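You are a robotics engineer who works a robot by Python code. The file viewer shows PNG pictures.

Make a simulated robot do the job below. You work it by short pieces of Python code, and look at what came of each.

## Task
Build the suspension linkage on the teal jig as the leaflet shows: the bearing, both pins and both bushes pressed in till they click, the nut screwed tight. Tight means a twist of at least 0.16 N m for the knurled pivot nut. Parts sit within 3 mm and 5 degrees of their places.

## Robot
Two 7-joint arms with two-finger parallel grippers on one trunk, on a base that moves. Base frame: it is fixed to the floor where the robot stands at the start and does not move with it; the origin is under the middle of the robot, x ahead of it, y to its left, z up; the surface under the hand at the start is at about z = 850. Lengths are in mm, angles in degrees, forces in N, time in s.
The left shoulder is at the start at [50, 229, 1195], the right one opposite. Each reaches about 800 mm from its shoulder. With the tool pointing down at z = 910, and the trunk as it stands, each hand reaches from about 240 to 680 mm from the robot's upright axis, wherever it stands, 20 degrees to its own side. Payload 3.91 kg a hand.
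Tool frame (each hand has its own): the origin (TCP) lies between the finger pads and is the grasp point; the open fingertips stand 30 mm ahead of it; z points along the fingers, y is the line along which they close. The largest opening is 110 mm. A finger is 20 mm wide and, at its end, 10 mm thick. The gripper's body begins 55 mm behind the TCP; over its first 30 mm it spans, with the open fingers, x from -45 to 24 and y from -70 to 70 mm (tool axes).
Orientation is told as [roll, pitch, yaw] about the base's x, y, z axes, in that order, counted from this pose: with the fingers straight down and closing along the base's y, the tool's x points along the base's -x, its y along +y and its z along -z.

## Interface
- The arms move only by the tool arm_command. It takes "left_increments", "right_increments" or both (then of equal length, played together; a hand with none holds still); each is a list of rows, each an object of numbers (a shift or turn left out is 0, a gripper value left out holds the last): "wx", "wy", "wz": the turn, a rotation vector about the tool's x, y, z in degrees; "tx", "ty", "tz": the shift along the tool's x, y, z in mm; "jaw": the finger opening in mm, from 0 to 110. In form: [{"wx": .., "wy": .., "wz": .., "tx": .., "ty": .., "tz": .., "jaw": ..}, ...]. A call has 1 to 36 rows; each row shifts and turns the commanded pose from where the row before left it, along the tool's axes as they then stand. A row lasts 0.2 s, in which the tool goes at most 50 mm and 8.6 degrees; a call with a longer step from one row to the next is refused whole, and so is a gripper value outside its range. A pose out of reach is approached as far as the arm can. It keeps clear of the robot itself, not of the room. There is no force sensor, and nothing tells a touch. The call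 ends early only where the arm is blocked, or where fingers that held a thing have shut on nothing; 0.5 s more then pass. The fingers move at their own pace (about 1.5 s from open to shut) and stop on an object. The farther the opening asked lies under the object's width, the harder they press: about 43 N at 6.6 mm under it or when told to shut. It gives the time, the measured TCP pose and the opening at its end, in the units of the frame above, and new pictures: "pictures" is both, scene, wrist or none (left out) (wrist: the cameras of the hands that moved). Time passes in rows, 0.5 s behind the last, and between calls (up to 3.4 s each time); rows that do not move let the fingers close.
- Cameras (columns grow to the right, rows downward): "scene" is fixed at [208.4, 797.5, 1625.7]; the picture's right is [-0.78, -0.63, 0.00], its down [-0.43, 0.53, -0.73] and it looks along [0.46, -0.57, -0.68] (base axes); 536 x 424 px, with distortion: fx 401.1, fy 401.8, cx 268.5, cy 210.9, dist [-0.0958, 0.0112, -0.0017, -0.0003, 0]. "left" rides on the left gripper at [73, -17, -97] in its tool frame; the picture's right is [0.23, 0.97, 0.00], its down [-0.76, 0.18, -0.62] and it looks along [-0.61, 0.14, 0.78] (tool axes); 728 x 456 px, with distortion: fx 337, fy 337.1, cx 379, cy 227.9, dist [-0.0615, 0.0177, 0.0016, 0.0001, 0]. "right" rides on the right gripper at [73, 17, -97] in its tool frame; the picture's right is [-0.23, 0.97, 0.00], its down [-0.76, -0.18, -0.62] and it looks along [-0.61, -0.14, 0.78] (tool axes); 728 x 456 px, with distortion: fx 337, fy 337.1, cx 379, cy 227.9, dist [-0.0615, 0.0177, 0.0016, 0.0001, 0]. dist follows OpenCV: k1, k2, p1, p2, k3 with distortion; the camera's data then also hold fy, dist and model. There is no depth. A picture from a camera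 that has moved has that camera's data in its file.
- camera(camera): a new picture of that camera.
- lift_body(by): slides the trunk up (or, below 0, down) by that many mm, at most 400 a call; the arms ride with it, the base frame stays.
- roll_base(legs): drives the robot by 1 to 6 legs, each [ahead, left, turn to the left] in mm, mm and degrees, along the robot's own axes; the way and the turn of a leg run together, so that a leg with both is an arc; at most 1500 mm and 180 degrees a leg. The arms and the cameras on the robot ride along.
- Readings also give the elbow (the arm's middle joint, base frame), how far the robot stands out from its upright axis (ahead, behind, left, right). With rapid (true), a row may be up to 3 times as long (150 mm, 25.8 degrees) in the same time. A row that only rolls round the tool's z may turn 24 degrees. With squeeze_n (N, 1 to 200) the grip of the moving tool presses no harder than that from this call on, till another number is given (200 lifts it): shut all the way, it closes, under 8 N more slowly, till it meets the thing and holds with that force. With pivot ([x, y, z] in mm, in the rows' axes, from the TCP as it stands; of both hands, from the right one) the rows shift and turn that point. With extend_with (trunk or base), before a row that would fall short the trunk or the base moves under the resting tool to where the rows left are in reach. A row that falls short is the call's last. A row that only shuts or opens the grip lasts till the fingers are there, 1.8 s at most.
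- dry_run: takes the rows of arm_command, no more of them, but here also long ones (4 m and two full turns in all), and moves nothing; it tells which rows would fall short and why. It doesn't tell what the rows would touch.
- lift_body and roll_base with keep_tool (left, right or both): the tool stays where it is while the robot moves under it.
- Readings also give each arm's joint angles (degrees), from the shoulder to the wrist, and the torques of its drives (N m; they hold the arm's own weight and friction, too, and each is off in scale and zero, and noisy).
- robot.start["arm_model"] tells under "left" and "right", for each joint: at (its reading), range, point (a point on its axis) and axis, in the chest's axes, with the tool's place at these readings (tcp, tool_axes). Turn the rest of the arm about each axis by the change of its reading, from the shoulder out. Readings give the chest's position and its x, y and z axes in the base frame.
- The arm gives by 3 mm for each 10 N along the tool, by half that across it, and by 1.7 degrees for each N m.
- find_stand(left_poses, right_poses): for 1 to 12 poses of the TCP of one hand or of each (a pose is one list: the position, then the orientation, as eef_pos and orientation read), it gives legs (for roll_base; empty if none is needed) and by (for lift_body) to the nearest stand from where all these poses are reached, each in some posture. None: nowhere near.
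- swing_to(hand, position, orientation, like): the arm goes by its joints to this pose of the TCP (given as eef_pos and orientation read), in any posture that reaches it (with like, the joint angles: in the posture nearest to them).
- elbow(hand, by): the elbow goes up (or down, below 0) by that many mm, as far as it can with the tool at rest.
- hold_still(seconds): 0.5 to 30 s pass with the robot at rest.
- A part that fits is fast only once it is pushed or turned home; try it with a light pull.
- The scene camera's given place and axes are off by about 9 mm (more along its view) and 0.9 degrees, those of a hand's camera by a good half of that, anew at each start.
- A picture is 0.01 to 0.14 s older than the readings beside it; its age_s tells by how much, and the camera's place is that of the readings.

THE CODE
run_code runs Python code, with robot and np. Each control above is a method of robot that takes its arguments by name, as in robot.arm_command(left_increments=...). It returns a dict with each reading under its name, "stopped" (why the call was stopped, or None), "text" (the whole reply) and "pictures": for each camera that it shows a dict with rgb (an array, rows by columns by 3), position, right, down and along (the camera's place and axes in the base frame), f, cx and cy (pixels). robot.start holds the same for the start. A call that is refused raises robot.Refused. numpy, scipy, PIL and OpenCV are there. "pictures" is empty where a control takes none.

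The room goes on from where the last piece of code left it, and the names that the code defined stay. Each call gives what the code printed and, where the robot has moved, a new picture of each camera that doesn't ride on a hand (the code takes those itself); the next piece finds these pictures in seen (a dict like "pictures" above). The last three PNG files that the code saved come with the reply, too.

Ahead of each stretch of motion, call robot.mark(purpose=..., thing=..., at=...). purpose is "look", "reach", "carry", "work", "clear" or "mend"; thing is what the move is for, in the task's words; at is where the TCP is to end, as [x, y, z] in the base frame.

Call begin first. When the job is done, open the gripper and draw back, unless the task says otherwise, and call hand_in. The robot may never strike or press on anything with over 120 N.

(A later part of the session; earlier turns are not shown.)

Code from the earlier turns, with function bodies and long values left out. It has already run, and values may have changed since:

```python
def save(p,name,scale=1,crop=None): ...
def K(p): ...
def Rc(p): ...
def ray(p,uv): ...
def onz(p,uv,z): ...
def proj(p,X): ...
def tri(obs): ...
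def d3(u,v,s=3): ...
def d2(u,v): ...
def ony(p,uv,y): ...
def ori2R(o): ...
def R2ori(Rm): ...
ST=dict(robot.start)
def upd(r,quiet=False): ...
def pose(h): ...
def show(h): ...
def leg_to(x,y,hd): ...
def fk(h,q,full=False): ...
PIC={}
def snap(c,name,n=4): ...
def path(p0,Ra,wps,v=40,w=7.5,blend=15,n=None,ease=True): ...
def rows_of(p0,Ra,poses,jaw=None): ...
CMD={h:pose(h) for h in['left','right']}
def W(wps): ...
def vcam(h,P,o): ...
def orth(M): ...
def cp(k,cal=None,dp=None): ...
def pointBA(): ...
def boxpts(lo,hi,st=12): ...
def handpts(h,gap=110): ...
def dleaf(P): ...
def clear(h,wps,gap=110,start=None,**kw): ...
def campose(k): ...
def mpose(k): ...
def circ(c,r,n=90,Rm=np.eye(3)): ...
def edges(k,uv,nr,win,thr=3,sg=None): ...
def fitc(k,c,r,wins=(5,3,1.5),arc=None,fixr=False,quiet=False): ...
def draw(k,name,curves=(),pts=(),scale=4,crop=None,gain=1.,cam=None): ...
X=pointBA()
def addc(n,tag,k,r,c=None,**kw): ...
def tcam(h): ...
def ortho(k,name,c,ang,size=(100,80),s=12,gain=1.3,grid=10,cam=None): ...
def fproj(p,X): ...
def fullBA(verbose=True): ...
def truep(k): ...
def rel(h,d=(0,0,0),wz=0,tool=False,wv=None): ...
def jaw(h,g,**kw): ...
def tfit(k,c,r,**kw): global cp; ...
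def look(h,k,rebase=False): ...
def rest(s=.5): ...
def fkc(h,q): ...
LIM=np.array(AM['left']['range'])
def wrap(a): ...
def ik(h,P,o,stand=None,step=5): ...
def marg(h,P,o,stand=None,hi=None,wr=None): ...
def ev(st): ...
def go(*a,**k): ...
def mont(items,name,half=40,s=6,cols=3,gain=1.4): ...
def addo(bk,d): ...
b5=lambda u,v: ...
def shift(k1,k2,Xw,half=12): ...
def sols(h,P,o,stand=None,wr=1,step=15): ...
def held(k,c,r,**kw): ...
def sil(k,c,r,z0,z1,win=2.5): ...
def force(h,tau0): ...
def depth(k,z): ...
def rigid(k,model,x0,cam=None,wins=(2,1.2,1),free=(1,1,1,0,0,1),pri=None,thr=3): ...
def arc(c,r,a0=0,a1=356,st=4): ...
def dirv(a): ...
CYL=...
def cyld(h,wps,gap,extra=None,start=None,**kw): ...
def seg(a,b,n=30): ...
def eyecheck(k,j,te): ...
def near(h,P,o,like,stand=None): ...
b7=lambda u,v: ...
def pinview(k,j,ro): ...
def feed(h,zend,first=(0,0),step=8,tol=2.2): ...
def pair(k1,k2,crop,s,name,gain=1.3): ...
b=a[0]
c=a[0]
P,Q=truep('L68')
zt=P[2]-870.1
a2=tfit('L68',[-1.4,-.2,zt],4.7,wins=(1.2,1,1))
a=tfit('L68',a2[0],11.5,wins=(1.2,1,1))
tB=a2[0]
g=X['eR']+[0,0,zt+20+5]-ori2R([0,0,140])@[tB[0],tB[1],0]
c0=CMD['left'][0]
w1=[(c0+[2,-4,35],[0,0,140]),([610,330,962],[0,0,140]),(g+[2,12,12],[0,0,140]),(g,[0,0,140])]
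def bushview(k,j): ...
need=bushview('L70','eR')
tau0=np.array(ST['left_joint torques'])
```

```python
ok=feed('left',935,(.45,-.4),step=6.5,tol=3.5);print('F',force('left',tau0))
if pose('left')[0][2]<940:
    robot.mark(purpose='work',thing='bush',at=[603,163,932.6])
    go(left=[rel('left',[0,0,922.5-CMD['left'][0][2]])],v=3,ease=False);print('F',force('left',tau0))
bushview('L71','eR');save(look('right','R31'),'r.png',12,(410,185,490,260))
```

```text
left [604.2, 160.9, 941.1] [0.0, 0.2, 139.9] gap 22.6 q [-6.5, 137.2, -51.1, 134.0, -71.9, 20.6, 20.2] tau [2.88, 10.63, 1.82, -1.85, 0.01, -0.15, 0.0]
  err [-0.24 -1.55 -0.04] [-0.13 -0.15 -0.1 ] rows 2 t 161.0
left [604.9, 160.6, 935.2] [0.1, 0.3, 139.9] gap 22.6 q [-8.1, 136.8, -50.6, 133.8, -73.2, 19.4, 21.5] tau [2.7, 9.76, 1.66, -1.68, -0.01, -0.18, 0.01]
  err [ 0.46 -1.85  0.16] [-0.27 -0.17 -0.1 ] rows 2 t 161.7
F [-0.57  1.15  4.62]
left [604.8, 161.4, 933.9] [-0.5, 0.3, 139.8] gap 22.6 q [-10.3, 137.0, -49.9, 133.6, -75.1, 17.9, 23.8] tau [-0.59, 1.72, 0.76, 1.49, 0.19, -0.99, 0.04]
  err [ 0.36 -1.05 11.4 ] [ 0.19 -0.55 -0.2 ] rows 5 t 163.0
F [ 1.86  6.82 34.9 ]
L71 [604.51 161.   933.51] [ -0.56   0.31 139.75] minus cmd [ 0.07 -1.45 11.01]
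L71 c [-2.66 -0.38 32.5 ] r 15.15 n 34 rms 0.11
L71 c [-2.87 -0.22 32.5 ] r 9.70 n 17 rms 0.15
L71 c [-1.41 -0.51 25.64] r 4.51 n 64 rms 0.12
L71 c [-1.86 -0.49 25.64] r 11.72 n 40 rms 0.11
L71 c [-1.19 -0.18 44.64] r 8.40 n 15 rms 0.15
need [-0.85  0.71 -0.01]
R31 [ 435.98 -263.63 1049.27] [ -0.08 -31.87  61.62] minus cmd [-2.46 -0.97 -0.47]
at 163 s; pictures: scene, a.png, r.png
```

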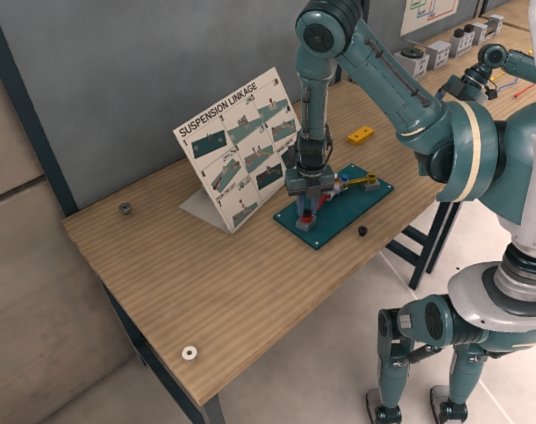

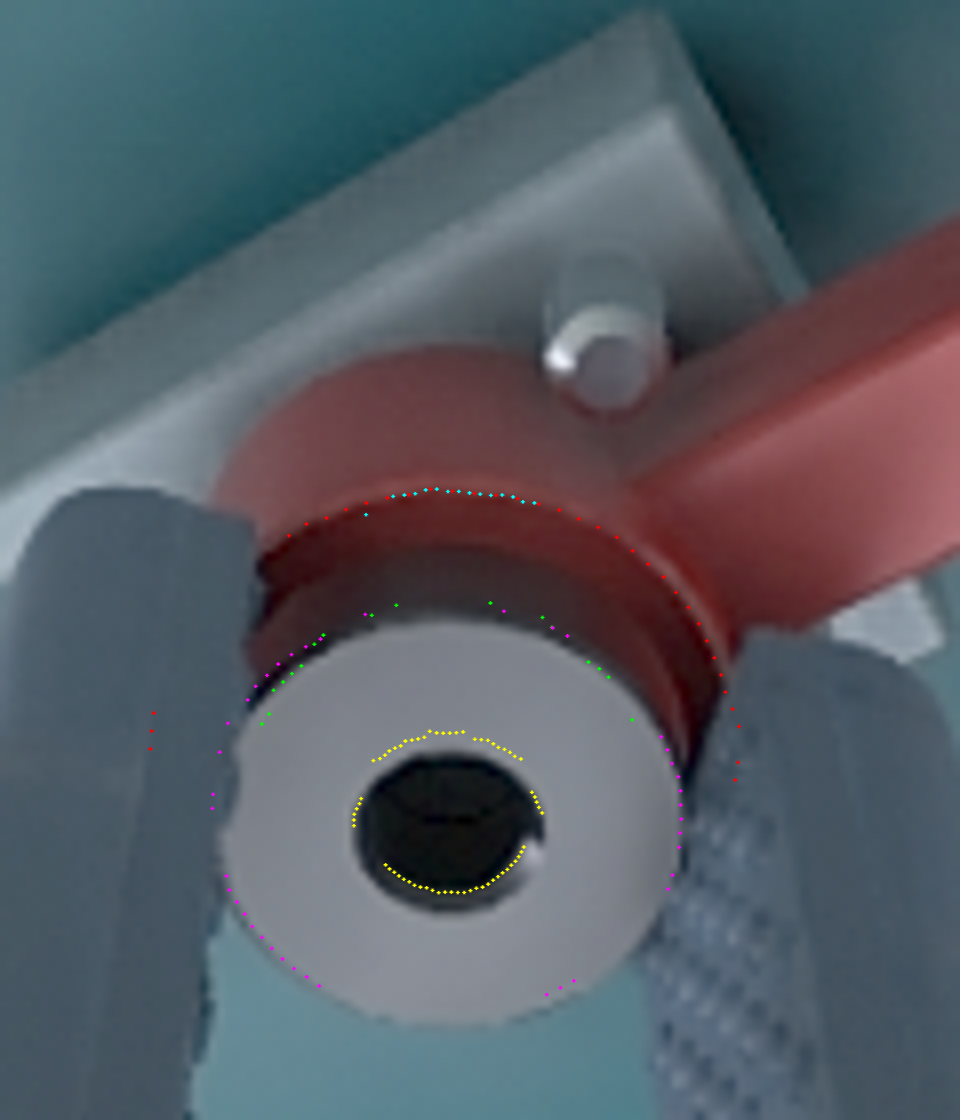

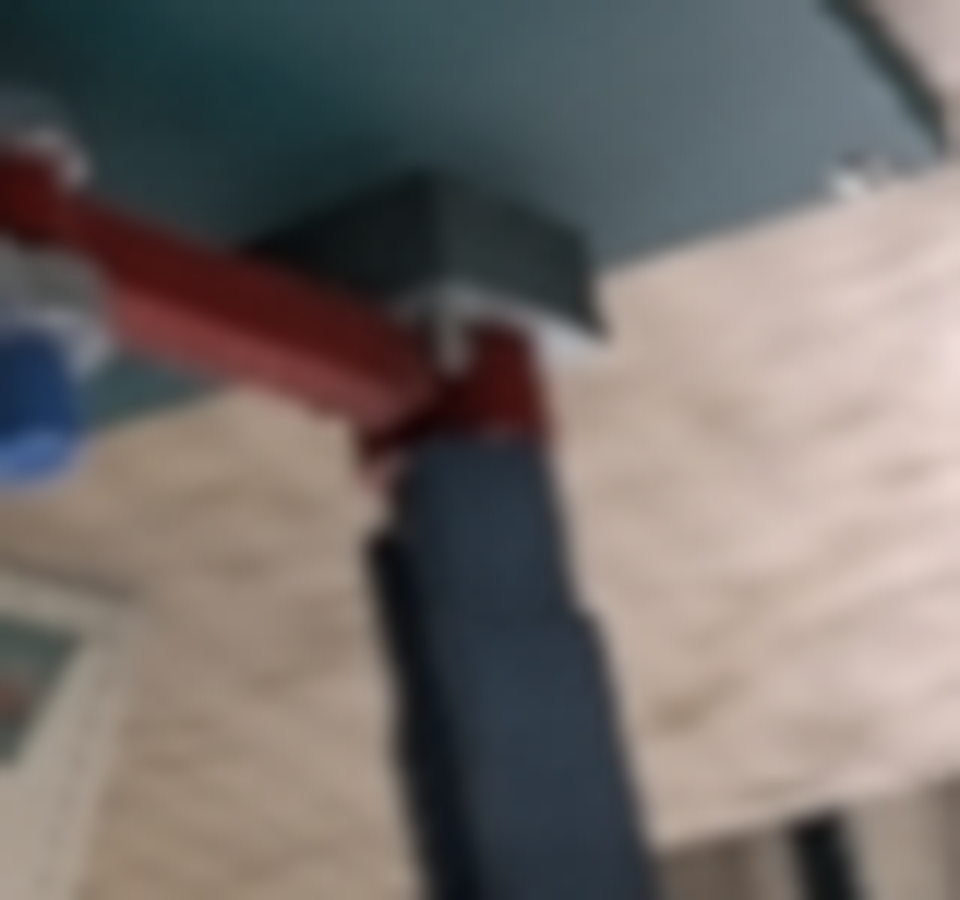

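```python
robot.mark(purpose='work',thing='black bush in the red link (light pull)',at=[604.4,162.4,937])
go(left=[rel('left',[0,0,14.5])],v=4,blend=0,ease=False)
look('left','L72');look('right','R32')
pair('L71','L72',(315,70,455,230),5,'a.png',gain=1.6)
uv=proj(cp('R32'),X['eR']).ravel();print(uv)
c=(int(uv[0])-35,int(uv[1])-35,int(uv[0])+35,int(uv[1])+35)
pair('R31','R32',c,9,'b.png',gain=1.4)
```

```text
left [604.4, 161.6, 936.5] [0.0, 0.0, 139.9] gap 22.6 q [-7.9, 136.9, -50.7, 133.8, -73.0, 19.7, 21.4] tau [3.73, 11.37, 1.56, -1.2, 0.11, 0.04, -0.03]
  err [-0.04 -0.85 -0.5 ] [ 0.   0.  -0.1] rows 4 t 164.2
L72 [604.27 161.24 936.59] [ -0.06  -0.01 139.9 ] minus cmd [-0.17 -1.21 -0.41]
R32 [ 438.34 -262.82 1049.85] [ -0.01 -31.84  61.58] minus cmd [-0.11 -0.15  0.1 ]
[448.92 222.88]
at 164 s; pictures: scene, a.png, b.png
```

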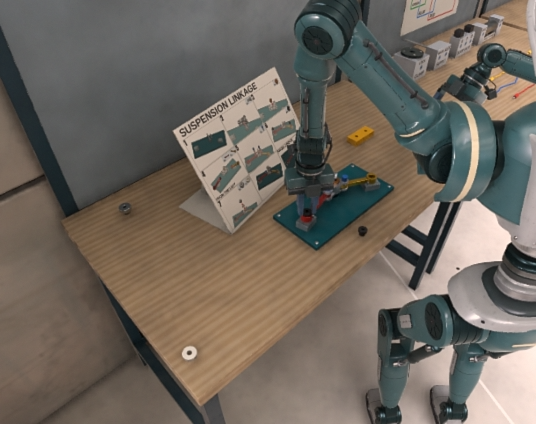

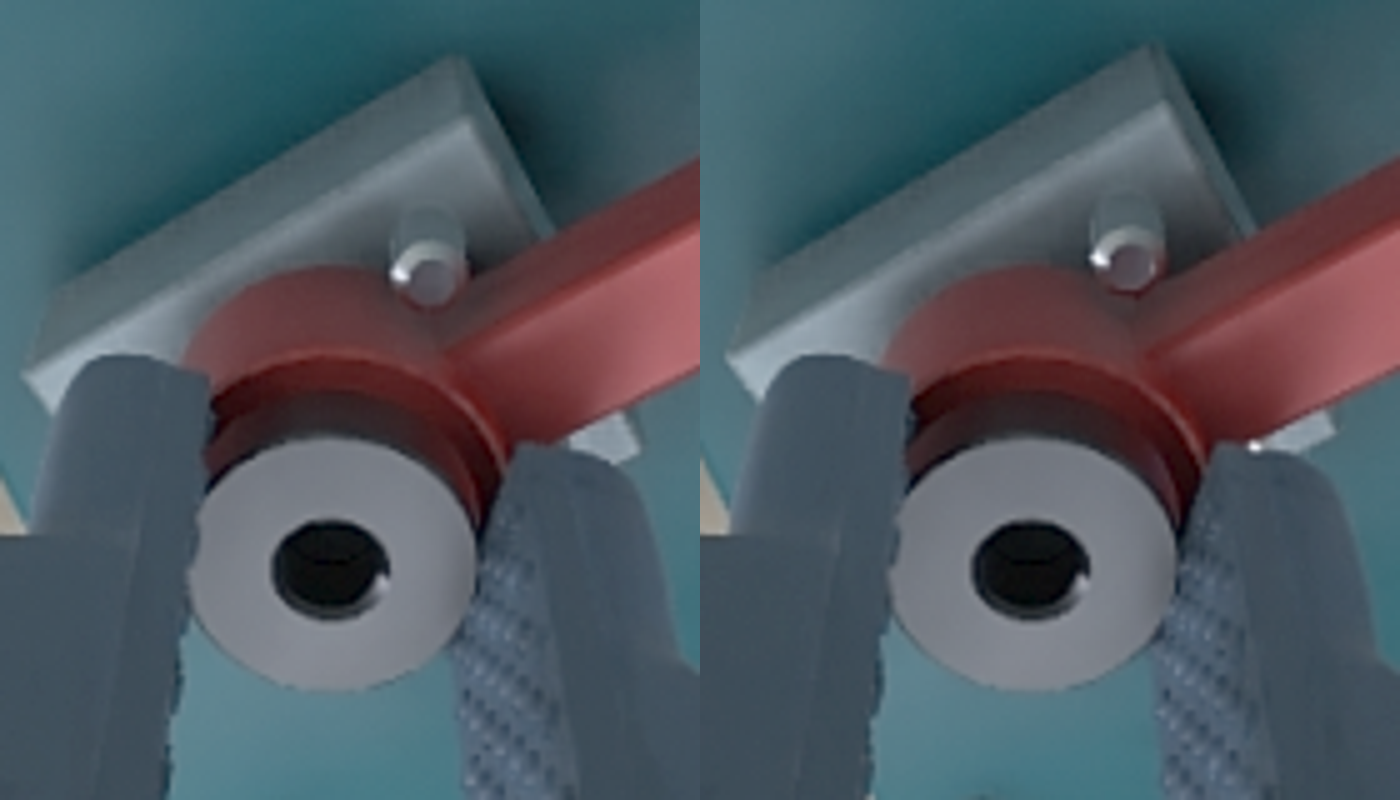

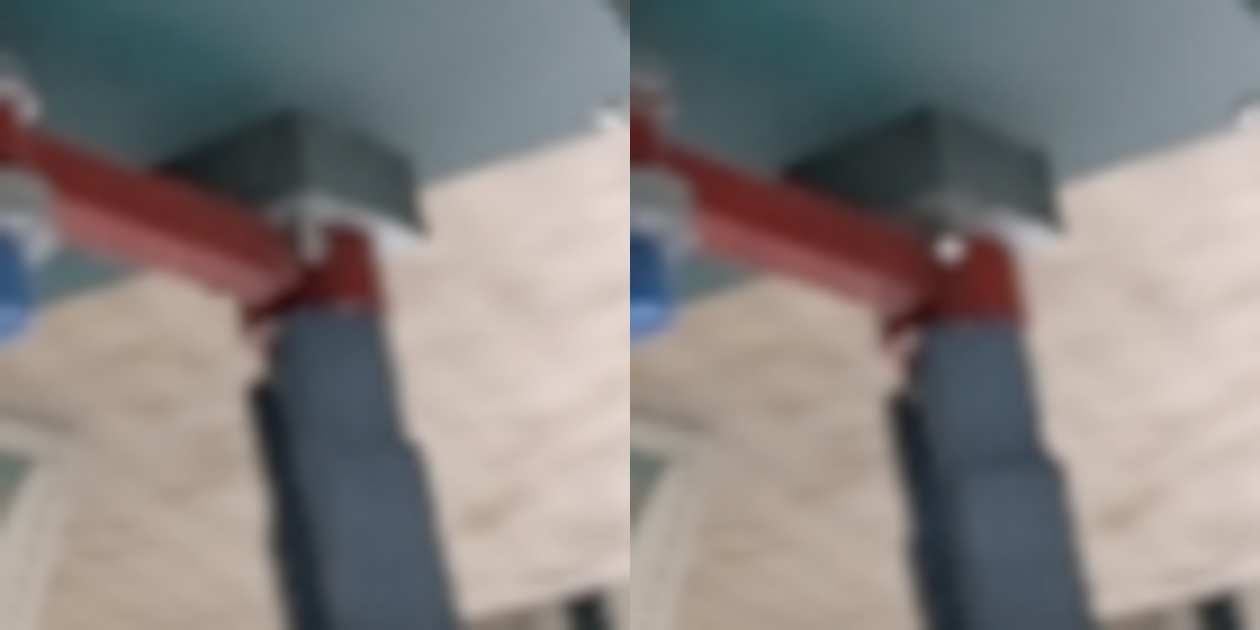

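```python
X['eY']=np.array([545.7,-79.8,901.])
for st in [(235,275,-62,1193.6),(215,260,-62,1193.6),(200,250,-58,1193.6),(225,275,-66,1193.6)]:
    print(st,'right',marg('right',*CMD['right'],st))
    for n,P in dict(here=(604,162,990),bush1=(475,90,896),bush1up=(475,90,960),eY=(546,-80,933),eYup=(546,-80,960),wash=(580,601,882),post=(613,14,950),nut=(1032,423,892),nutup=(1032,423,950)).items():
        print('  ',n,[(y,marg('left',P,[0,0,y],st,hi=False,wr=1)[0]) for y in range(-180,180,30)])
```

```text
(235, 275, -62, 1193.6) right (28, array([ 101.,   12., -115.,   44.,  -34.,   87.,   81.]))
   here [(-180, 0), (-150, 0), (-120, -2), (-90, 0), (-60, 0), (-30, 0), (0, 0), (30, 0), (60, 0), (90, 0), (120, 0), (150, 0)]
   bush1 [(-180, 9), (-150, 9), (-120, 9), (-90, 9), (-60, 9), (-30, 9), (0, 9), (30, 9), (60, 9), (90, 9), (120, 9), (150, 9)]
   bush1up [(-180, 5), (-150, 3), (-120, 5), (-90, 5), (-60, 5), (-30, 5), (0, 5), (30, 5), (60, 5), (90, 5), (120, 5), (150, 5)]
   eY [(-180, 40), (-150, 16), (-120, 1), (-90, 31), (-60, 40), (-30, 40), (0, 40), (30, 40), (60, 40), (90, 40), (120, 40), (150, 40)]
   eYup [(-180, 39), (-150, 16), (-120, 1), (-90, 31), (-60, 39), (-30, 39), (0, 39), (30, 39), (60, 39), (90, 39), (120, 39), (150, 39)]
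   wash [(-180, 18), (-150, 18), (-120, 18), (-90, 18), (-60, 18), (-30, 18), (0, 18), (30, 18), (60, 18), (90, 18), (120, 13), (150, 11)]
   post [(-180, 29), (-150, 20), (-120, -2), (-90, 27), (-60, 29), (-30, 29), (0, 29), (30, 29), (60, 29), (90, 29), (120, 29), (150, 29)]
   nut [(-180, 37), (-150, 37), (-120, 37), (-90, 37), (-60, 37), (-30, 37), (0, 21), (30, 34), (60, 37), (90, 37), (120, 37), (150, 37)]
   nutup [(-180, 38), (-150, 38), (-120, 38), (-90, 38), (-60, 38), (-30, 38), (0, 23), (30, 31), (60, 31), (90, 38), (120, 38), (150, 38)]
(215, 260, -62, 1193.6) right (29, array([ 100.,   10., -113.,   44.,  -36.,   86.,   83.]))
   here [(-180, 1), (-150, 1), (-120, -3), (-90, 1), (-60, 1), (-30, 1), (0, 1), (30, 1), (60, 1), (90, 1), (120, 1), (150, 1)]
   bush1 [(-180, 7), (-150, 7), (-120, 7), (-90, 7), (-60, 7), (-30, 7), (0, 7), (30, 7), (60, 7), (90, 7), (120, 7), (150, 7)]
   bush1up [(-180, 3), (-150, 0), (-120, 3), (-90, 3), (-60, 3), (-30, 3), (0, 3), (30, 3), (60, 3), (90, 3), (120, 3), (150, 3)]
   eY [(-180, 38), (-150, 18), (-120, -1), (-90, 29), (-60, 38), (-30, 38), (0, 38), (30, 38), (60, 38), (90, 38), (120, 38), (150, 38)]
   eYup [(-180, 38), (-150, 17), (-120, -1), (-90, 29), (-60, 38), (-30, 38), (0, 38), (30, 38), (60, 38), (90, 38), (120, 38), (150, 38)]
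   wash [(-180, 23), (-150, 23), (-120, 23), (-90, 23), (-60, 23), (-30, 23), (0, 23), (30, 23), (60, 23), (90, 23), (120, 12), (150, 15)]
   post [(-180, 28), (-150, 22), (-120, 0), (-90, 23), (-60, 28), (-30, 28), (0, 28), (30, 28), (60, 28), (90, 28), (120, 28), (150, 28)]
   nut [(-180, 13), (-150, 13), (-120, 13), (-90, 13), (-60, 13), (-30, 13), (0, 9), (30, 13), (60, 13), (90, 13), (120, 13), (150, 13)]
   nutup [(-180, 25), (-150, 25), (-120, 25), (-90, 25), (-60, 25), (-30, 25), (0, 16), (30, 25), (60, 25), (90, 25), (120, 25), (150, 25)]
(200, 250, -58, 1193.6) right (33, array([ 101.,   17., -111.,   52.,  -39.,   82.,   88.]))
   here [(-180, 4), (-150, 4), (-120, 1), (-90, 4), (-60, 4), (-30, 4), (0, 4), (30, 4), (60, 4), (90, 4), (120, 4), (150, 4)]
   bush1 [(-180, 8), (-150, 6), (-120, 8), (-90, 8), (-60, 8), (-30, 8), (0, 8), (30, 8), (60, 8), (90, 8), (120, 8), (150, 8)]
   bush1up [(-180, 5), (-150, 0), (-120, 5), (-90, 5), (-60, 5), (-30, 5), (0, 5), (30, 5), (60, 5), (90, 5), (120, 5), (150, 5)]
   eY [(-180, 39), (-150, 21), (-120, 1), (-90, 25), (-60, 39), (-30, 39), (0, 39), (30, 39), (60, 39), (90, 39), (120, 39), (150, 39)]
   eYup [(-180, 39), (-150, 21), (-120, 1), (-90, 25), (-60, 39), (-30, 39), (0, 39), (30, 39), (60, 39), (90, 39), (120, 39), (150, 39)]
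   wash [(-180, 24), (-150, 24), (-120, 24), (-90, 24), (-60, 24), (-30, 24), (0, 24), (30, 24), (60, 24), (90, 24), (120, 10), (150, 20)]
   post [(-180, 32), (-150, 26), (-120, 3), (-90, 19), (-60, 32), (-30, 32), (0, 32), (30, 32), (60, 32), (90, 32), (120, 32), (150, 32)]
   nut [(-180, -99), (-150, -99), (-120, -99), (-90, -99), (-60, -99), (-30, -99), (0, -99), (30, -99), (60, -99), (90, -99), (120, -99), (150, -99)]
   nutup [(-180, -99), (-150, -99), (-120, -99), (-90, -99), (-60, -99), (-30, -99), (0, -99), (30, -99), (60, -99), (90, -99), (120, -99), (150, -99)]
(225, 275, -66, 1193.6) right (22, array([  98.,   -1., -119.,   27.,  -29.,   93.,   75.]))
   here [(-180, -1), (-150, -1), (-120, -2), (-90, -1), (-60, -1), (-30, -1), (0, -1), (30, -1), (60, -1), (90, -1), (120, -1), (150, -1)]
   bush1 [(-180, 6), (-150, 6), (-120, 6), (-90, 6), (-60, 6), (-30, 6), (0, 6), (30, 6), (60, 6), (90, 6), (120, 6), (150, 6)]
   bush1up [(-180, 2), (-150, 2), (-120, 2), (-90, 2), (-60, 2), (-30, 2), (0, 2), (30, 2), (60, 2), (90, 2), (120, 2), (150, 2)]
   eY [(-180, 39), (-150, 16), (-120, 2), (-90, 32), (-60, 39), (-30, 39), (0, 39), (30, 39), (60, 39), (90, 39), (120, 39), (150, 39)]
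   eYup [(-180, 37), (-150, 15), (-120, 2), (-90, 32), (-60, 37), (-30, 37), (0, 37), (30, 37), (60, 37), (90, 37), (120, 37), (150, 37)]
   wash [(-180, 22), (-150, 22), (-120, 22), (-90, 22), (-60, 22), (-30, 22), (0, 22), (30, 22), (60, 22), (90, 22), (120, 9), (150, 12)]
   post [(-180, 27), (-150, 20), (-120, -2), (-90, 26), (-60, 27), (-30, 27), (0, 27), (30, 27), (60, 27), (90, 27), (120, 27), (150, 27)]
   nut [(-180, 31), (-150, 31), (-120, 31), (-90, 31), (-60, 31), (-30, 31), (0, 19), (30, 29), (60, 31), (90, 31), (120, 31), (150, 31)]
   nutup [(-180, 37), (-150, 37), (-120, 37), (-90, 37), (-60, 37), (-30, 37), (0, 22), (30, 28), (60, 28), (90, 37), (120, 37), (150, 37)]
at 164 s; pictures: none, as the robot has not moved
```

```python
print(ST['trunk travel left (down, up)'],LIM,ST['stands out'])
res=[]
for x in (215,225,235,245):
  for y in (260,275,290,305,320):
    for h in (-54,-58,-62,-66):
        edge=(405+65*(y+20)/454-x)*.99
        if edge<205: continue
        st=(x,y,h,1193.6)
        m=[marg('right',*CMD['right'],st)[0]]+[marg('left',P,[0,0,yw],st,hi=False,wr=1)[0] for P,yw in [((475,90,950),90),((546,-80,933),90),((580,601,882),-150),((580,601,950),-150),((613,14,950),90),((1032,423,892),170)]]
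        res.append((min(m),st,m,round(edge)))
res.sort(key=lambda a:-a[0])
for r in res[:12]:print(r)
```

```text
[-414.0, 89.0] [[ -66.  170.]
 [ -23.  147.]
 [-147.  147.]
 [   2.  144.]
 [-164.  164.]
 [-115.  115.]
 [-172.  172.]] [508.0, 295.0, 522.0, 378.0]
(11, (215, 290, -58, 1193.6), [27, 12, 39, 15, 11, 38, 15], 232)
(10, (225, 275, -54, 1193.6), [33, 12, 40, 15, 10, 38, 22], 220)
(10, (225, 290, -58, 1193.6), [28, 12, 38, 14, 10, 37, 28], 222)
(9, (215, 275, -58, 1193.6), [29, 9, 39, 18, 13, 35, 11], 230)
(9, (215, 290, -62, 1193.6), [22, 9, 40, 17, 13, 34, 21], 232)
(9, (225, 260, -54, 1193.6), [34, 9, 39, 17, 13, 35, 20], 218)
(9, (225, 275, -58, 1193.6), [30, 9, 39, 17, 12, 34, 27], 220)
(9, (225, 290, -62, 1193.6), [23, 9, 40, 16, 12, 33, 31], 222)
(9, (225, 305, -62, 1193.6), [9, 12, 40, 14, 9, 37, 32], 224)
(9, (235, 260, -54, 1193.6), [34, 9, 40, 16, 12, 34, 30], 208)
(9, (235, 275, -54, 1193.6), [33, 12, 40, 14, 9, 37, 32], 210)
(9, (235, 275, -58, 1193.6), [31, 9, 39, 16, 11, 33, 35], 210)
at 164 s; pictures: none, as the robot has not moved
```

```python
robot.mark(purpose='clear',thing='black bush in the red link',at=[604.4,162.4,933.3])
go(left=[rel('left',[0,0,-3.8])],v=4,blend=0,ease=False)
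jaw('left',42)
look('left','L73')
pair('L71','L73',(315,70,455,230),5,'a.png',gain=1.6)
S1=(226,275,-56)
s0=np.array(ST['robot x, y, heading'])
for P in [(585,50,995),(560,30,995),(545,-10,990),(520,-40,985),(570,80,995)]:
    print(P,[marg('left',P,[0,0,130],(*(s0+(np.array(S1)-s0)*t),1193.6),wr=1)[0] for t in np.linspace(0,1,6)])
```

```text
left [605.3, 162.0, 933.4] [0.0, 0.1, 139.9] gap 22.6 q [-8.9, 136.6, -50.5, 133.6, -73.9, 18.8, 22.2] tau [2.49, 10.75, 1.67, -1.48, 0.02, -0.15, 0.05]
  err [ 0.86 -0.45  0.2 ] [-0.06 -0.08 -0.1 ] rows 1 t 164.8
left [605.3, 162.1, 933.6] [0.0, 0.1, 139.9] gap 41.3 q [-8.9, 136.7, -50.5, 133.7, -73.9, 18.8, 22.3] tau [3.57, 10.06, 1.57, -1.59, 0.07, -0.01, -0.04]
L73 [604.64 161.43 934.18] [ -0.02   0.1  139.9 ] minus cmd [ 0.2  -1.02  0.98]
(585, 50, 995) [7, 7, 9, 13, 18, 25]
(560, 30, 995) [4, 5, 8, 13, 19, 27]
(545, -10, 990) [6, 9, 13, 19, 26, 35]
(520, -40, 985) [6, 10, 16, 23, 31, 39]
(570, 80, 995) [3, 2, 3, 6, 11, 17]
at 165 s; pictures: scene, a.png
```

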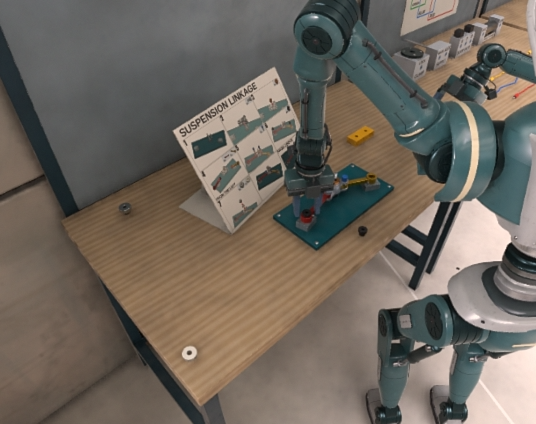

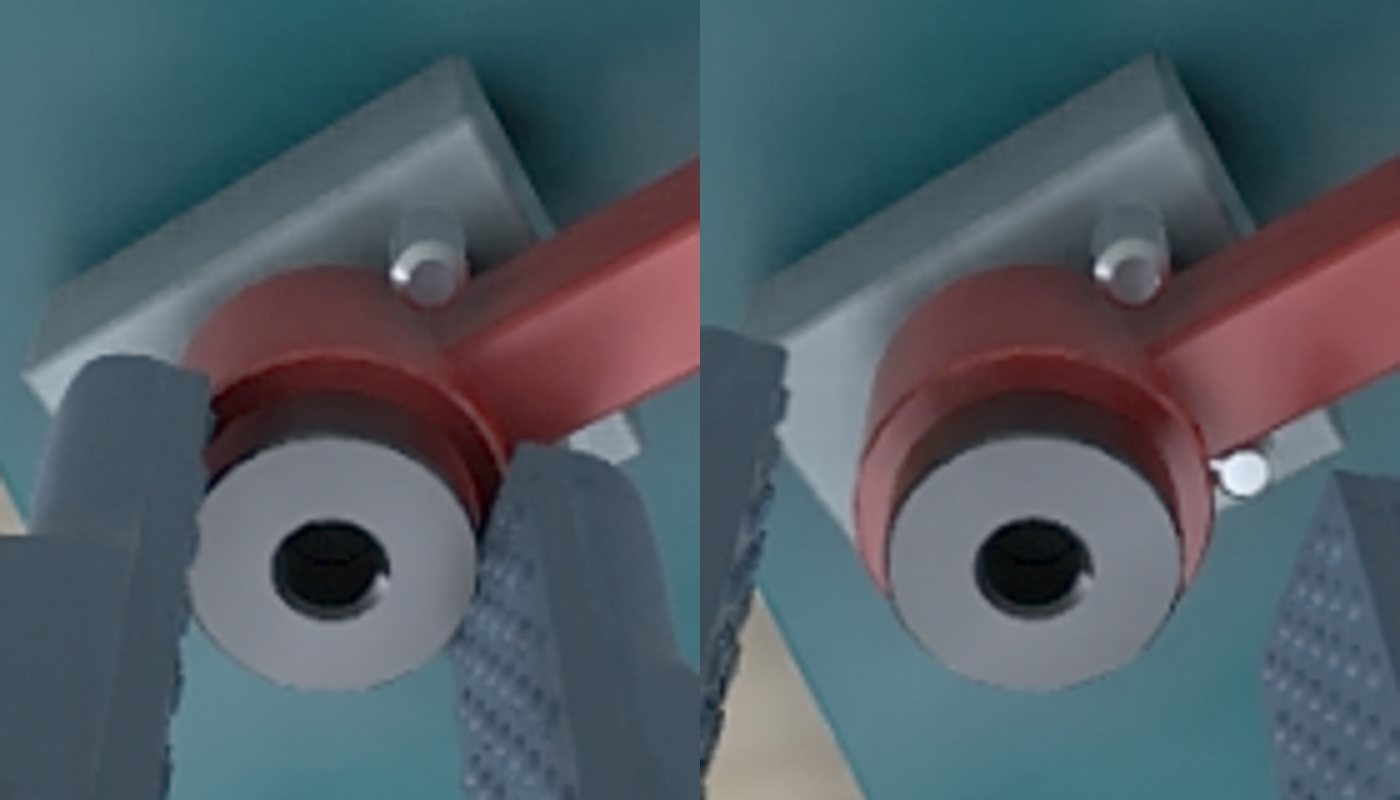

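```python
CYL['bush2']=(603.2,162.6,12,907.5)
sols('left',*CMD['left'],step=10)
wp=[((604,162,962),[0,0,140]),((598,115,985),[0,0,135]),((590,55,988),[0,0,125])]
cyld('left',wp,42);clear('left',wp,42)
go(left=wp,dry=True)
sols('left',(590,55,988),[0,0,125],step=10)
print();sols('left',(590,55,988),[0,0,125],stand=(*S1,1193.6),step=10)
print();sols('left',(475,90,920),[0,0,100],stand=(*S1,1193.6),step=10)
```

```text
[ -42.   43.   51.  134. -116.  110.   14.] 5 [ 424.  383. 1027.]
[ -53.   49.   54.  134. -111.  102.   18.] 10 [ 433.  404. 1069.]
[163.  38. 131. 134. -56.  11.   7.] 7 [ 547.  201. 1416.]
[154.  32. 131. 134.   6.   6. -52.] 10 [ 552.  154. 1419.]
[ 147.   26.  131.  134.   60.   12. -103.] 10 [ 556.  107. 1415.]
[ 139.   20.  129.  134.   76.   21. -115.] 10 [ 557.   61. 1402.]
[ 132.   14.  127.  134.   83.   30. -119.] 10 [ 556.   18. 1382.]
[ 124.    9.  125.  134.   88.   39. -120.] 10 [ 553.  -21. 1355.]
[ 116.    4.  121.  134.   91.   48. -120.] 10 [ 548.  -55. 1323.]
[ 109.   -0.  117.  134.   95.   58. -120.] 10 [ 540.  -83. 1285.]
[ 100.   -4.  113.  134.   98.   67. -119.] 10 [ 531. -103. 1243.]
[  92.   -7.  108.  134.  101.   76. -117.] 10 [ 520. -116. 1198.]
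[  83.  -10.  102.  134.  104.   85. -115.] 10 [ 509. -121. 1153.]
[  74.  -11.   96.  134.  108.   94. -112.] 10 [ 496. -118. 1107.]
[  65.  -12.   90.  134.  112.  103. -109.] 10 [ 483. -106. 1063.]
[  55.  -11.   84.  134.  117.  112. -105.] 3 [ 470.  -87. 1022.]
[ 138.  137. -129.  134. -116.  110.   14.] 5 [ 424.  383. 1027.]
[ 127.  131. -126.  134. -111.  102.   18.] 10 [ 433.  404. 1069.]
[ 115.  126. -121.  134. -107.   93.   21.] 10 [ 444.  416. 1114.]
[ 101.  122. -113.  134. -104.   84.   24.] 10 [ 456.  421. 1159.]
[  84.  119. -103.  134. -100.   75.   26.] 10 [ 468.  418. 1205.]
[ 65. 118. -90. 134. -97.  66.  27.] 10 [ 481.  406. 1249.]
[ 46. 119. -78. 134. -94.  56.  28.] 10 [ 494.  387. 1291.]
[ 29. 122. -68. 134. -91.  47.  29.] 10 [ 507.  360. 1328.]
[ 14. 126. -60. 134. -87.  38.  29.] 10 [ 519.  327. 1360.]
[  2. 131. -54. 134. -82.  28.  27.] 10 [ 530.  289. 1386.]
[ -8. 136. -51. 134. -74.  19.  22.] 10 [ 539.  246. 1404.]
[-17. 142. -49. 134. -56.  11.   7.] 5 [ 547.  201. 1416.]
{'post': 40.6, 'hub': 49.5, 'R': 50.0, 'Y': 63.3, 'D': 82.1, 'bush1': 106.3, 'redB': 5.8, 'yelB': 109.9, 'pin1': 36.4, 'pin2': 54.8, 'bush2': 8.4}
leaflet 114 other hand 251 zmin 904.1
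6 rows every row is in reach
[ -20.   67.   27.  136. -101.  109.   30.] 6 [ 547.  337. 1083.]
[-35.  75.  38. 136. -98. 100.  32.] 8 [ 554.  349. 1129.]
[147.   0. 144. 136.  50.  24. -83.] 3 [ 465.    5. 1447.]
[142.  -7. 140. 136.  63.  32. -94.] 7 [ 450.  -36. 1428.]
[ 135.  -13.  135.  136.   71.   41. -100.] 8 [ 436.  -74. 1402.]
[ 128.  -20.  129.  136.   77.   50. -104.] 3 [ 424. -107. 1369.]
[ 145.  105. -142.  136.  -98.  100.   32.] 5 [ 554.  349. 1129.]
[ 110.   99. -113.  136.  -94.   91.   33.] 8 [ 559.  354. 1176.]
[ 54. 100. -61. 136. -91.  81.  33.] 8 [ 561.  351. 1224.]
[ 24. 106. -35. 136. -87.  72.  33.] 8 [ 560.  339. 1271.]
[ 10. 114. -27. 136. -83.  62.  32.] 8 [ 557.  321. 1315.]
[  2. 123. -23. 136. -79.  53.  31.] 8 [ 551.  295. 1355.]
[ -4. 131. -23. 136. -74.  44.  28.] 8 [ 544.  263. 1390.]
[ -9. 139. -23. 136. -67.  35.  23.] 8 [ 534.  226. 1419.]

[  60.   45.  -58.  120. -104.  108.   68.] 7 [ 730.  305. 1088.]
[ 72.  48. -72. 120. -98. 100.  70.] 15 [ 743.  309. 1130.]
[ 84.  50. -87. 120. -94.  91.  71.] 24 [ 749.  310. 1174.]
[  98.   49. -102.  120.  -89.   82.   71.] 24 [ 749.  307. 1218.]
[ 110.   47. -116.  120.  -84.   73.   70.] 24 [ 741.  301. 1261.]
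[ 120.   42. -128.  120.  -79.   65.   69.] 19 [ 727.  292. 1302.]
[ 128.   36. -139.  120.  -73.   56.   66.] 8 [ 706.  281. 1340.]
[-60. 138.  52. 120. -79.  65.  69.] 6 [ 727.  292. 1302.]
[-52. 144.  41. 120. -73.  56.  66.] 3 [ 706.  281. 1340.]

[  47.   34.  -67.  132. -119.  110.   61.] 5 [ 688.  282. 1019.]
[  58.   37.  -77.  132. -114.  101.   66.] 12 [ 709.  272. 1059.]
[  69.   38.  -88.  132. -110.   93.   69.] 12 [ 723.  260. 1103.]
[  80.   37.  -99.  132. -106.   84.   72.] 12 [ 729.  247. 1148.]
[  91.   35. -110.  132. -103.   75.   74.] 12 [ 726.  233. 1192.]
[ 101.   31. -120.  132.  -99.   66.   76.] 12 [ 716.  218. 1236.]
[ 109.   26. -128.  132.  -96.   57.   78.] 12 [ 698.  203. 1277.]
[ 117.   20. -136.  132.  -93.   47.   79.] 11 [ 673.  189. 1314.]
[ 123.   13. -142.  132.  -89.   38.   79.] 5 [ 641.  176. 1346.]
at 165 s; pictures: scene
```

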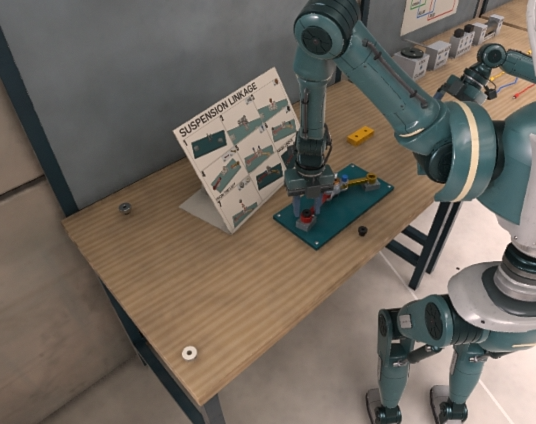

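```python
robot.mark(purpose='reach',thing='second black bush',at=[590,55,988])
go(left=wp)
print(ST['left_elbow'],ST['chest position'])
look('left','L74');save(PIC['L74'],'a.png',2)
```

```text
left [589.1, 55.2, 986.8] [-0.1, -0.3, 125.0] gap 41.3 q [-4.2, 130.3, -22.3, 136.1, -74.3, 44.9, 28.0] tau [4.34, 8.68, 2.83, -1.94, 0.07, -0.18, -0.06]
  err [-0.9  0.2 -1.2] [ 0.3   0.09 -0.  ] rows 6 t 167.1
[543.8, 264.6, 1386.8] [129.3, 27.6, 1194.1]
L74 [589.5   54.25 986.94] [ -0.15  -0.24 125.  ] minus cmd [-0.5  -0.75 -1.06]
at 167 s; pictures: scene, a.png
```

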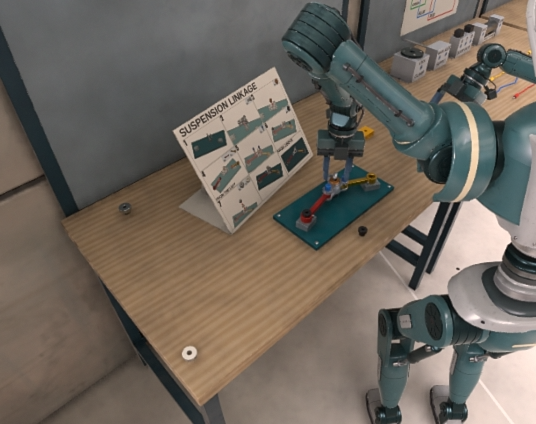

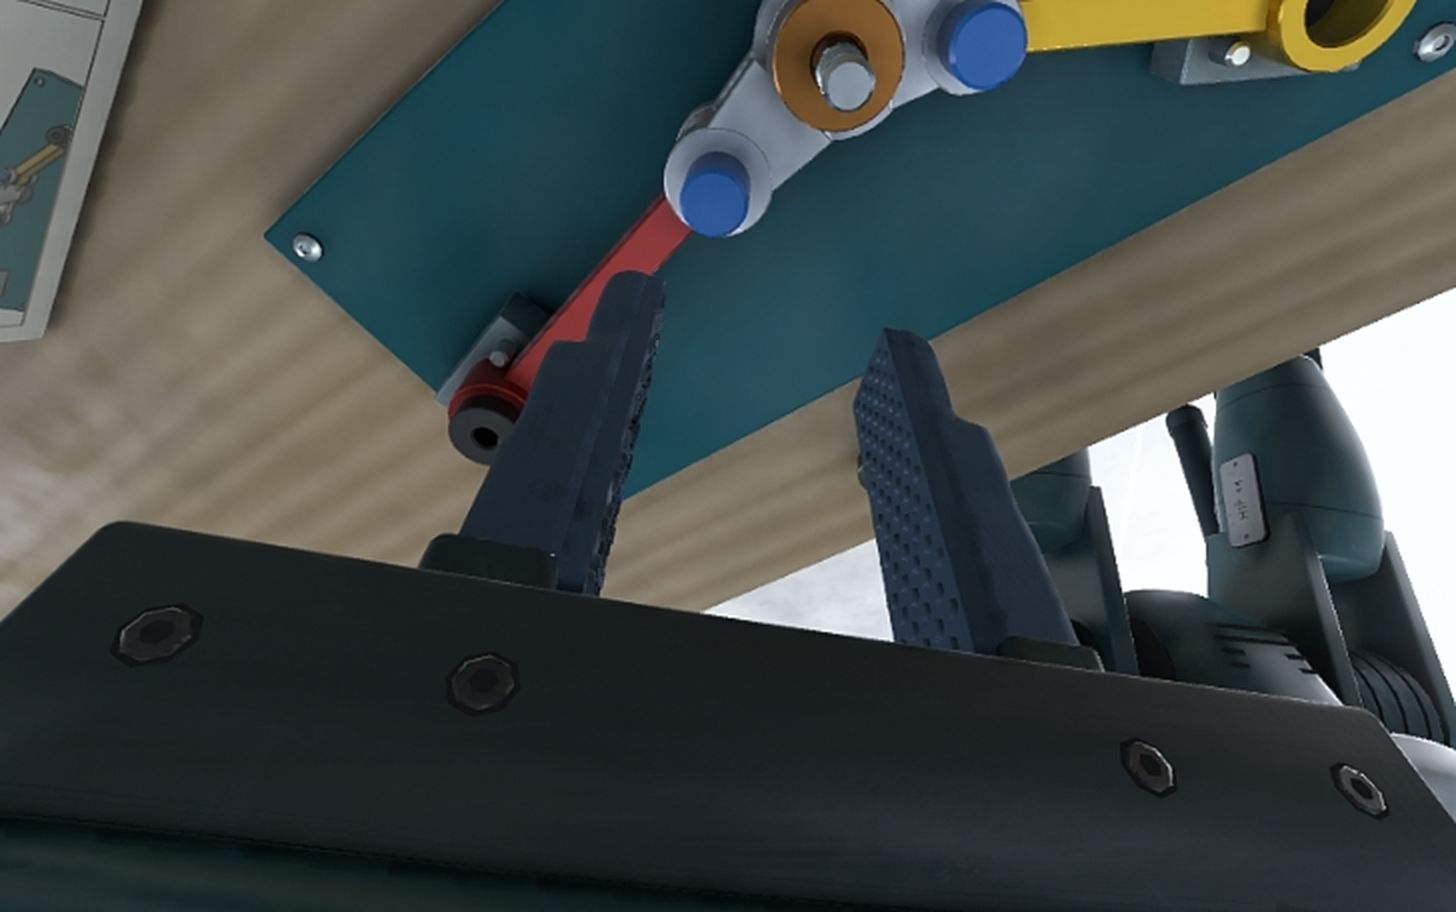

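```python
robot.mark(purpose='reach',thing='second black bush',at=[590,55,988])
r=upd(robot.elbow(hand='left',by=-190));show('left');print(ST['left_elbow'],r['text'][:300])
if abs(ST['left_elbow'][2]-1195)<35:
    r=upd(robot.roll_base(legs=[leg_to(*S1)],keep_tool='both'));print(r['text'][:300]);show('left');show('right');print(ST['robot x, y, heading'],ST['left_elbow'],ST['chest position'])
    look('left','L75');look('right','R33')
```

```text
left [589.1, 55.1, 987.0] [-0.1, 0.0, 125.1] gap 41.3 q [77.4, 98.5, -81.9, 136.1, -91.9, 85.7, 33.2] tau [2.37, 1.99, 4.56, 0.14, 0.08, 0.08, -0.01]
[558.6, 353.6, 1201.1] t: 169.6
left_eef_pos: [589.1, 55.1, 987.0]
left_orientation: [-0.1, 0.0, 125.1]
left_finger_gap: 41.3
left_joint angles: [77.4, 98.5, -81.9, 136.1, -91.9, 85.7, 33.2]
left_joint torques: [2.37, 1.99, 4.56, 0.14, 0.08, 0.08, -0.01]
left_elbow: [558.6, 353.6, 1201.1]
right_eef_pos: [438.7, -263.4, 10
t: 175.4
left_eef_pos: [590.9, 54.2, 988.0]
left_orientation: [0.1, 0.1, 124.9]
left_finger_gap: 41.3
left_joint angles: [82.3, 49.9, -84.6, 120.4, -94.6, 92.0, 71.0]
left_joint torques: [9.16, 0.27, 4.84, 0.83, -0.02, -0.02, 0.03]
left_elbow: [750.7, 305.5, 1170.5]
right_eef_pos: [439.8, -264.3, 10
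left [590.9, 54.2, 988.0] [0.1, 0.1, 124.9] gap 41.3 q [82.3, 49.9, -84.6, 120.4, -94.6, 92.0, 71.0] tau [9.16, 0.27, 4.84, 0.83, -0.02, -0.02, 0.03]
right [439.8, -264.3, 1048.4] [-0.2, -31.8, 61.4] gap 109.8 q [83.0, 24.4, -70.9, 55.5, 107.4, -97.2, -83.9] tau [16.5, 1.05, 5.45, 3.05, 0.25, -0.01, 0.0]
[226.1, 272.0, -56.1] [750.7, 305.5, 1170.5] [229.0, 272.4, 1195.6]
L75 [590.72  53.51 987.73] [  0.13   0.12 124.89] minus cmd [ 0.72 -1.49 -0.27]
R33 [ 439.87 -263.94 1048.99] [ -0.2  -31.75  61.43] minus cmd [ 1.43 -1.27 -0.76]
at 175 s; pictures: scene
```

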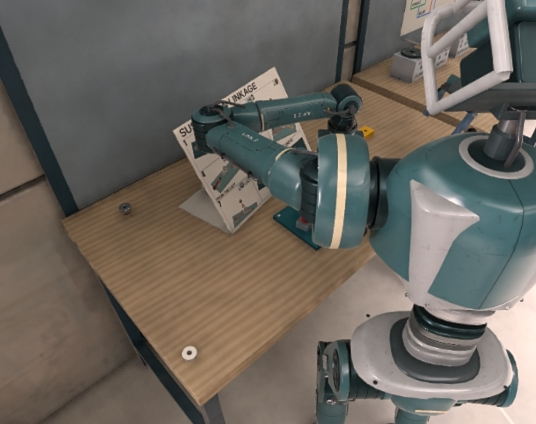

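```python
CMD['left']=mpose('L75');CMD['right']=mpose('R33')
for k in('L74','L75'):
    fitc(k,(613.4,14,913.4),14,wins=(4,2,1.2));fitc(k,(610.5,53.3,921.5),7,wins=(3,2,1.2));fitc(k,(595,-10.5,919),7,wins=(3,2,1.2));fitc(k,X['eY'],14.6,wins=(3,2,1.2),arc=(100,220),fixr=True)
print(tB)
wp=[((500,84,978),[0,0,105]),((475.2,89.9,935),[0,0,100]),((475.2,89.9,915),[0,0,100])]
cyld('left',wp,42);clear('left',wp,42)
go(left=wp,dry=True)
```

```text
L74 c [612.67  13.43 913.4 ] r 14.06 n 68 rms 0.08
L74 c [609.88  52.74 921.5 ] r 7.28 n 75 rms 0.13
L74 c [595.2  -11.56 919.  ] r 7.41 n 68 rms 0.13
L74 c [546.76 -80.33 901.  ] r 14.60 n 22 rms 0.10
L75 c [612.85  14.45 913.4 ] r 14.14 n 78 rms 0.08
L75 c [609.86  53.87 921.5 ] r 7.34 n 69 rms 0.12
L75 c [595.32 -11.03 919.  ] r 7.37 n 78 rms 0.13
L75 c [546.64 -80.47 901.  ] r 14.60 n 31 rms 0.14
[-1.55 -0.39 25.64]
{'post': 39.7, 'hub': 48.9, 'R': 47.9, 'Y': 62.4, 'D': 80.7, 'bush1': 17.0, 'redB': 81.0, 'yelB': 108.7, 'pin1': 34.9, 'pin2': 53.8, 'bush2': 79.7}
leaflet 165 other hand 212 zmin 885.0
7 rows every row is in reach
at 175 s; pictures: scene
```

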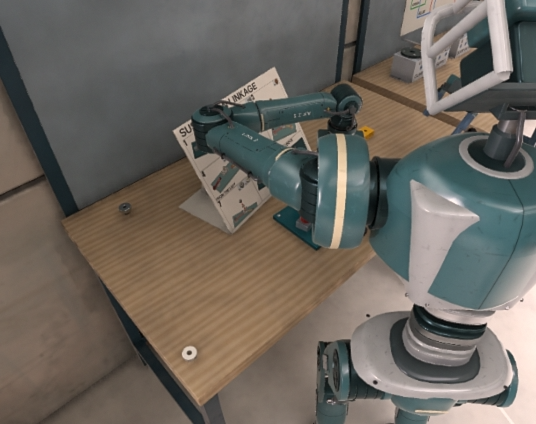

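```python
wp=[((495,85,975),[0,0,125]),((475.2,89.9,935),[0,0,125]),((475.2,89.9,912),[0,0,125])]
cyld('left',wp,42)
robot.mark(purpose='reach',thing='second black bush',at=[475.2,89.9,895.8])
go(left=wp)
look('left','L76')
a=fitc('L76',X['bush1'],11.5,wins=(4,2,1.2));b=fitc('L76',a[0],4.7,wins=(2,1.2,1))
draw('L76','a.png',pts=[a[2],b[2]],crop=(305,50,465,210),scale=6,gain=1.6)
print(truep('L76')[0])
```

```text
{'post': 39.7, 'hub': 48.8, 'R': 47.7, 'Y': 62.4, 'D': 80.8, 'bush1': 14.4, 'redB': 79.1, 'yelB': 108.7, 'pin1': 34.7, 'pin2': 53.8, 'bush2': 77.8}
left [474.9, 89.8, 910.2] [0.0, 0.1, 124.9] gap 41.3 q [72.7, 37.9, -94.2, 131.9, -110.2, 88.2, 95.7] tau [8.8, 0.87, 4.48, 2.78, 0.11, -0.05, -0.04]
  err [-0.3 -0.1 -1.8] [-0.08 -0.06 -0.1 ] rows 6 t 177.0
L76 [475.02  90.15 910.55] [  0.01   0.06 124.86] minus cmd [-0.18  0.25 -1.45]
L76 c [474.7   90.25 869.65] r 11.60 n 74 rms 0.10
L76 c [474.81  90.25 869.65] r 4.72 n 87 rms 0.07
[475.02  90.15 910.55]
at 177 s; pictures: scene, a.png
```

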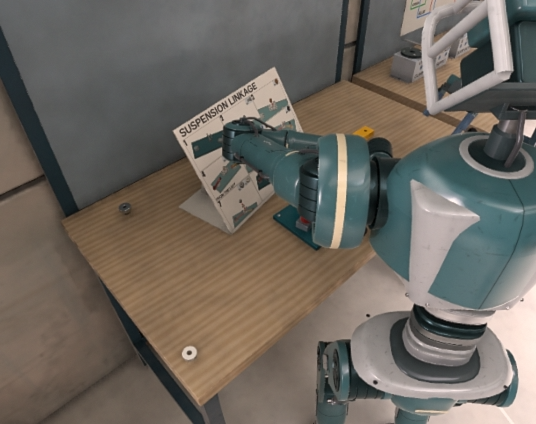

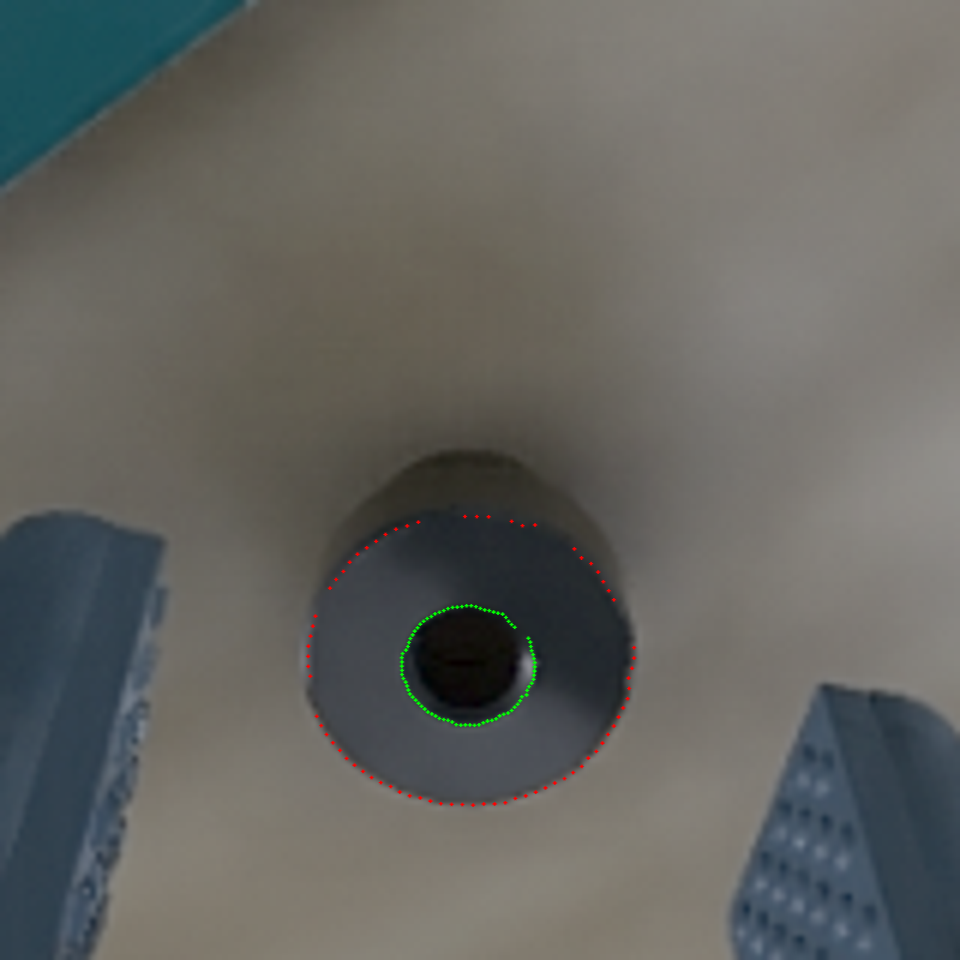

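```python
go(left=[rel('left',[-.2,.1,-15.4])],v=8,blend=0,ease=False)
look('left','L77');P=truep('L77')[0]
a=fitc('L77',a[0],11.5,wins=(2,1.2,1));b=fitc('L77',a[0],4.7,wins=(2,1.2,1))
if abs(P[2]-895.6)<.9 and np.linalg.norm((P-b[0])[:2])<1.8:
    jaw('left',0)
    look('left','L78');P,Q=truep('L78');t=Q.T@(b[0]-P)
    a2=tfit('L78',t,4.7,wins=(3,1.5,1));a3=tfit('L78',a2[0],11.5,wins=(1.2,1,1))
    draw('L78','a.png',pts=[a2[2],a3[2]],crop=(325,80,445,220),scale=7,gain=1.7,cam=tcam('left'))
```

```text
left [474.8, 89.3, 896.1] [0.1, 0.1, 124.9] gap 41.3 q [71.0, 37.6, -95.5, 130.5, -112.7, 87.0, 95.1] tau [8.04, 0.03, 4.02, 2.63, 0.04, -0.07, -0.03]
  err [-0.2 -0.7 -0.5] [-0.14  0.02 -0.1 ] rows 2 t 177.7
L77 [474.83  89.   896.27] [  0.07   0.08 124.92] minus cmd [-0.17 -1.   -0.33]
L77 c [474.42  90.25 869.65] r 11.95 n 77 rms 0.09
L77 c [474.15  90.5  869.65] r 4.73 n 81 rms 0.05
left [474.3, 89.7, 896.1] [0.1, 0.2, 124.9] gap 22.6 q [71.0, 37.6, -95.5, 130.6, -112.8, 87.0, 95.2] tau [8.24, 1.02, 4.14, 2.76, 0.04, 0.0, -0.03]
L78 [474.37  89.43 896.27] [  0.08   0.13 124.92] minus cmd [-0.63 -0.57 -0.33]
L78 c [-1.14 -0.15 26.62] r 4.78 n 74 rms 0.07
L78 c [-1.28 -0.18 26.62] r 11.60 n 69 rms 0.10
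at 179 s; pictures: scene, a.png
```

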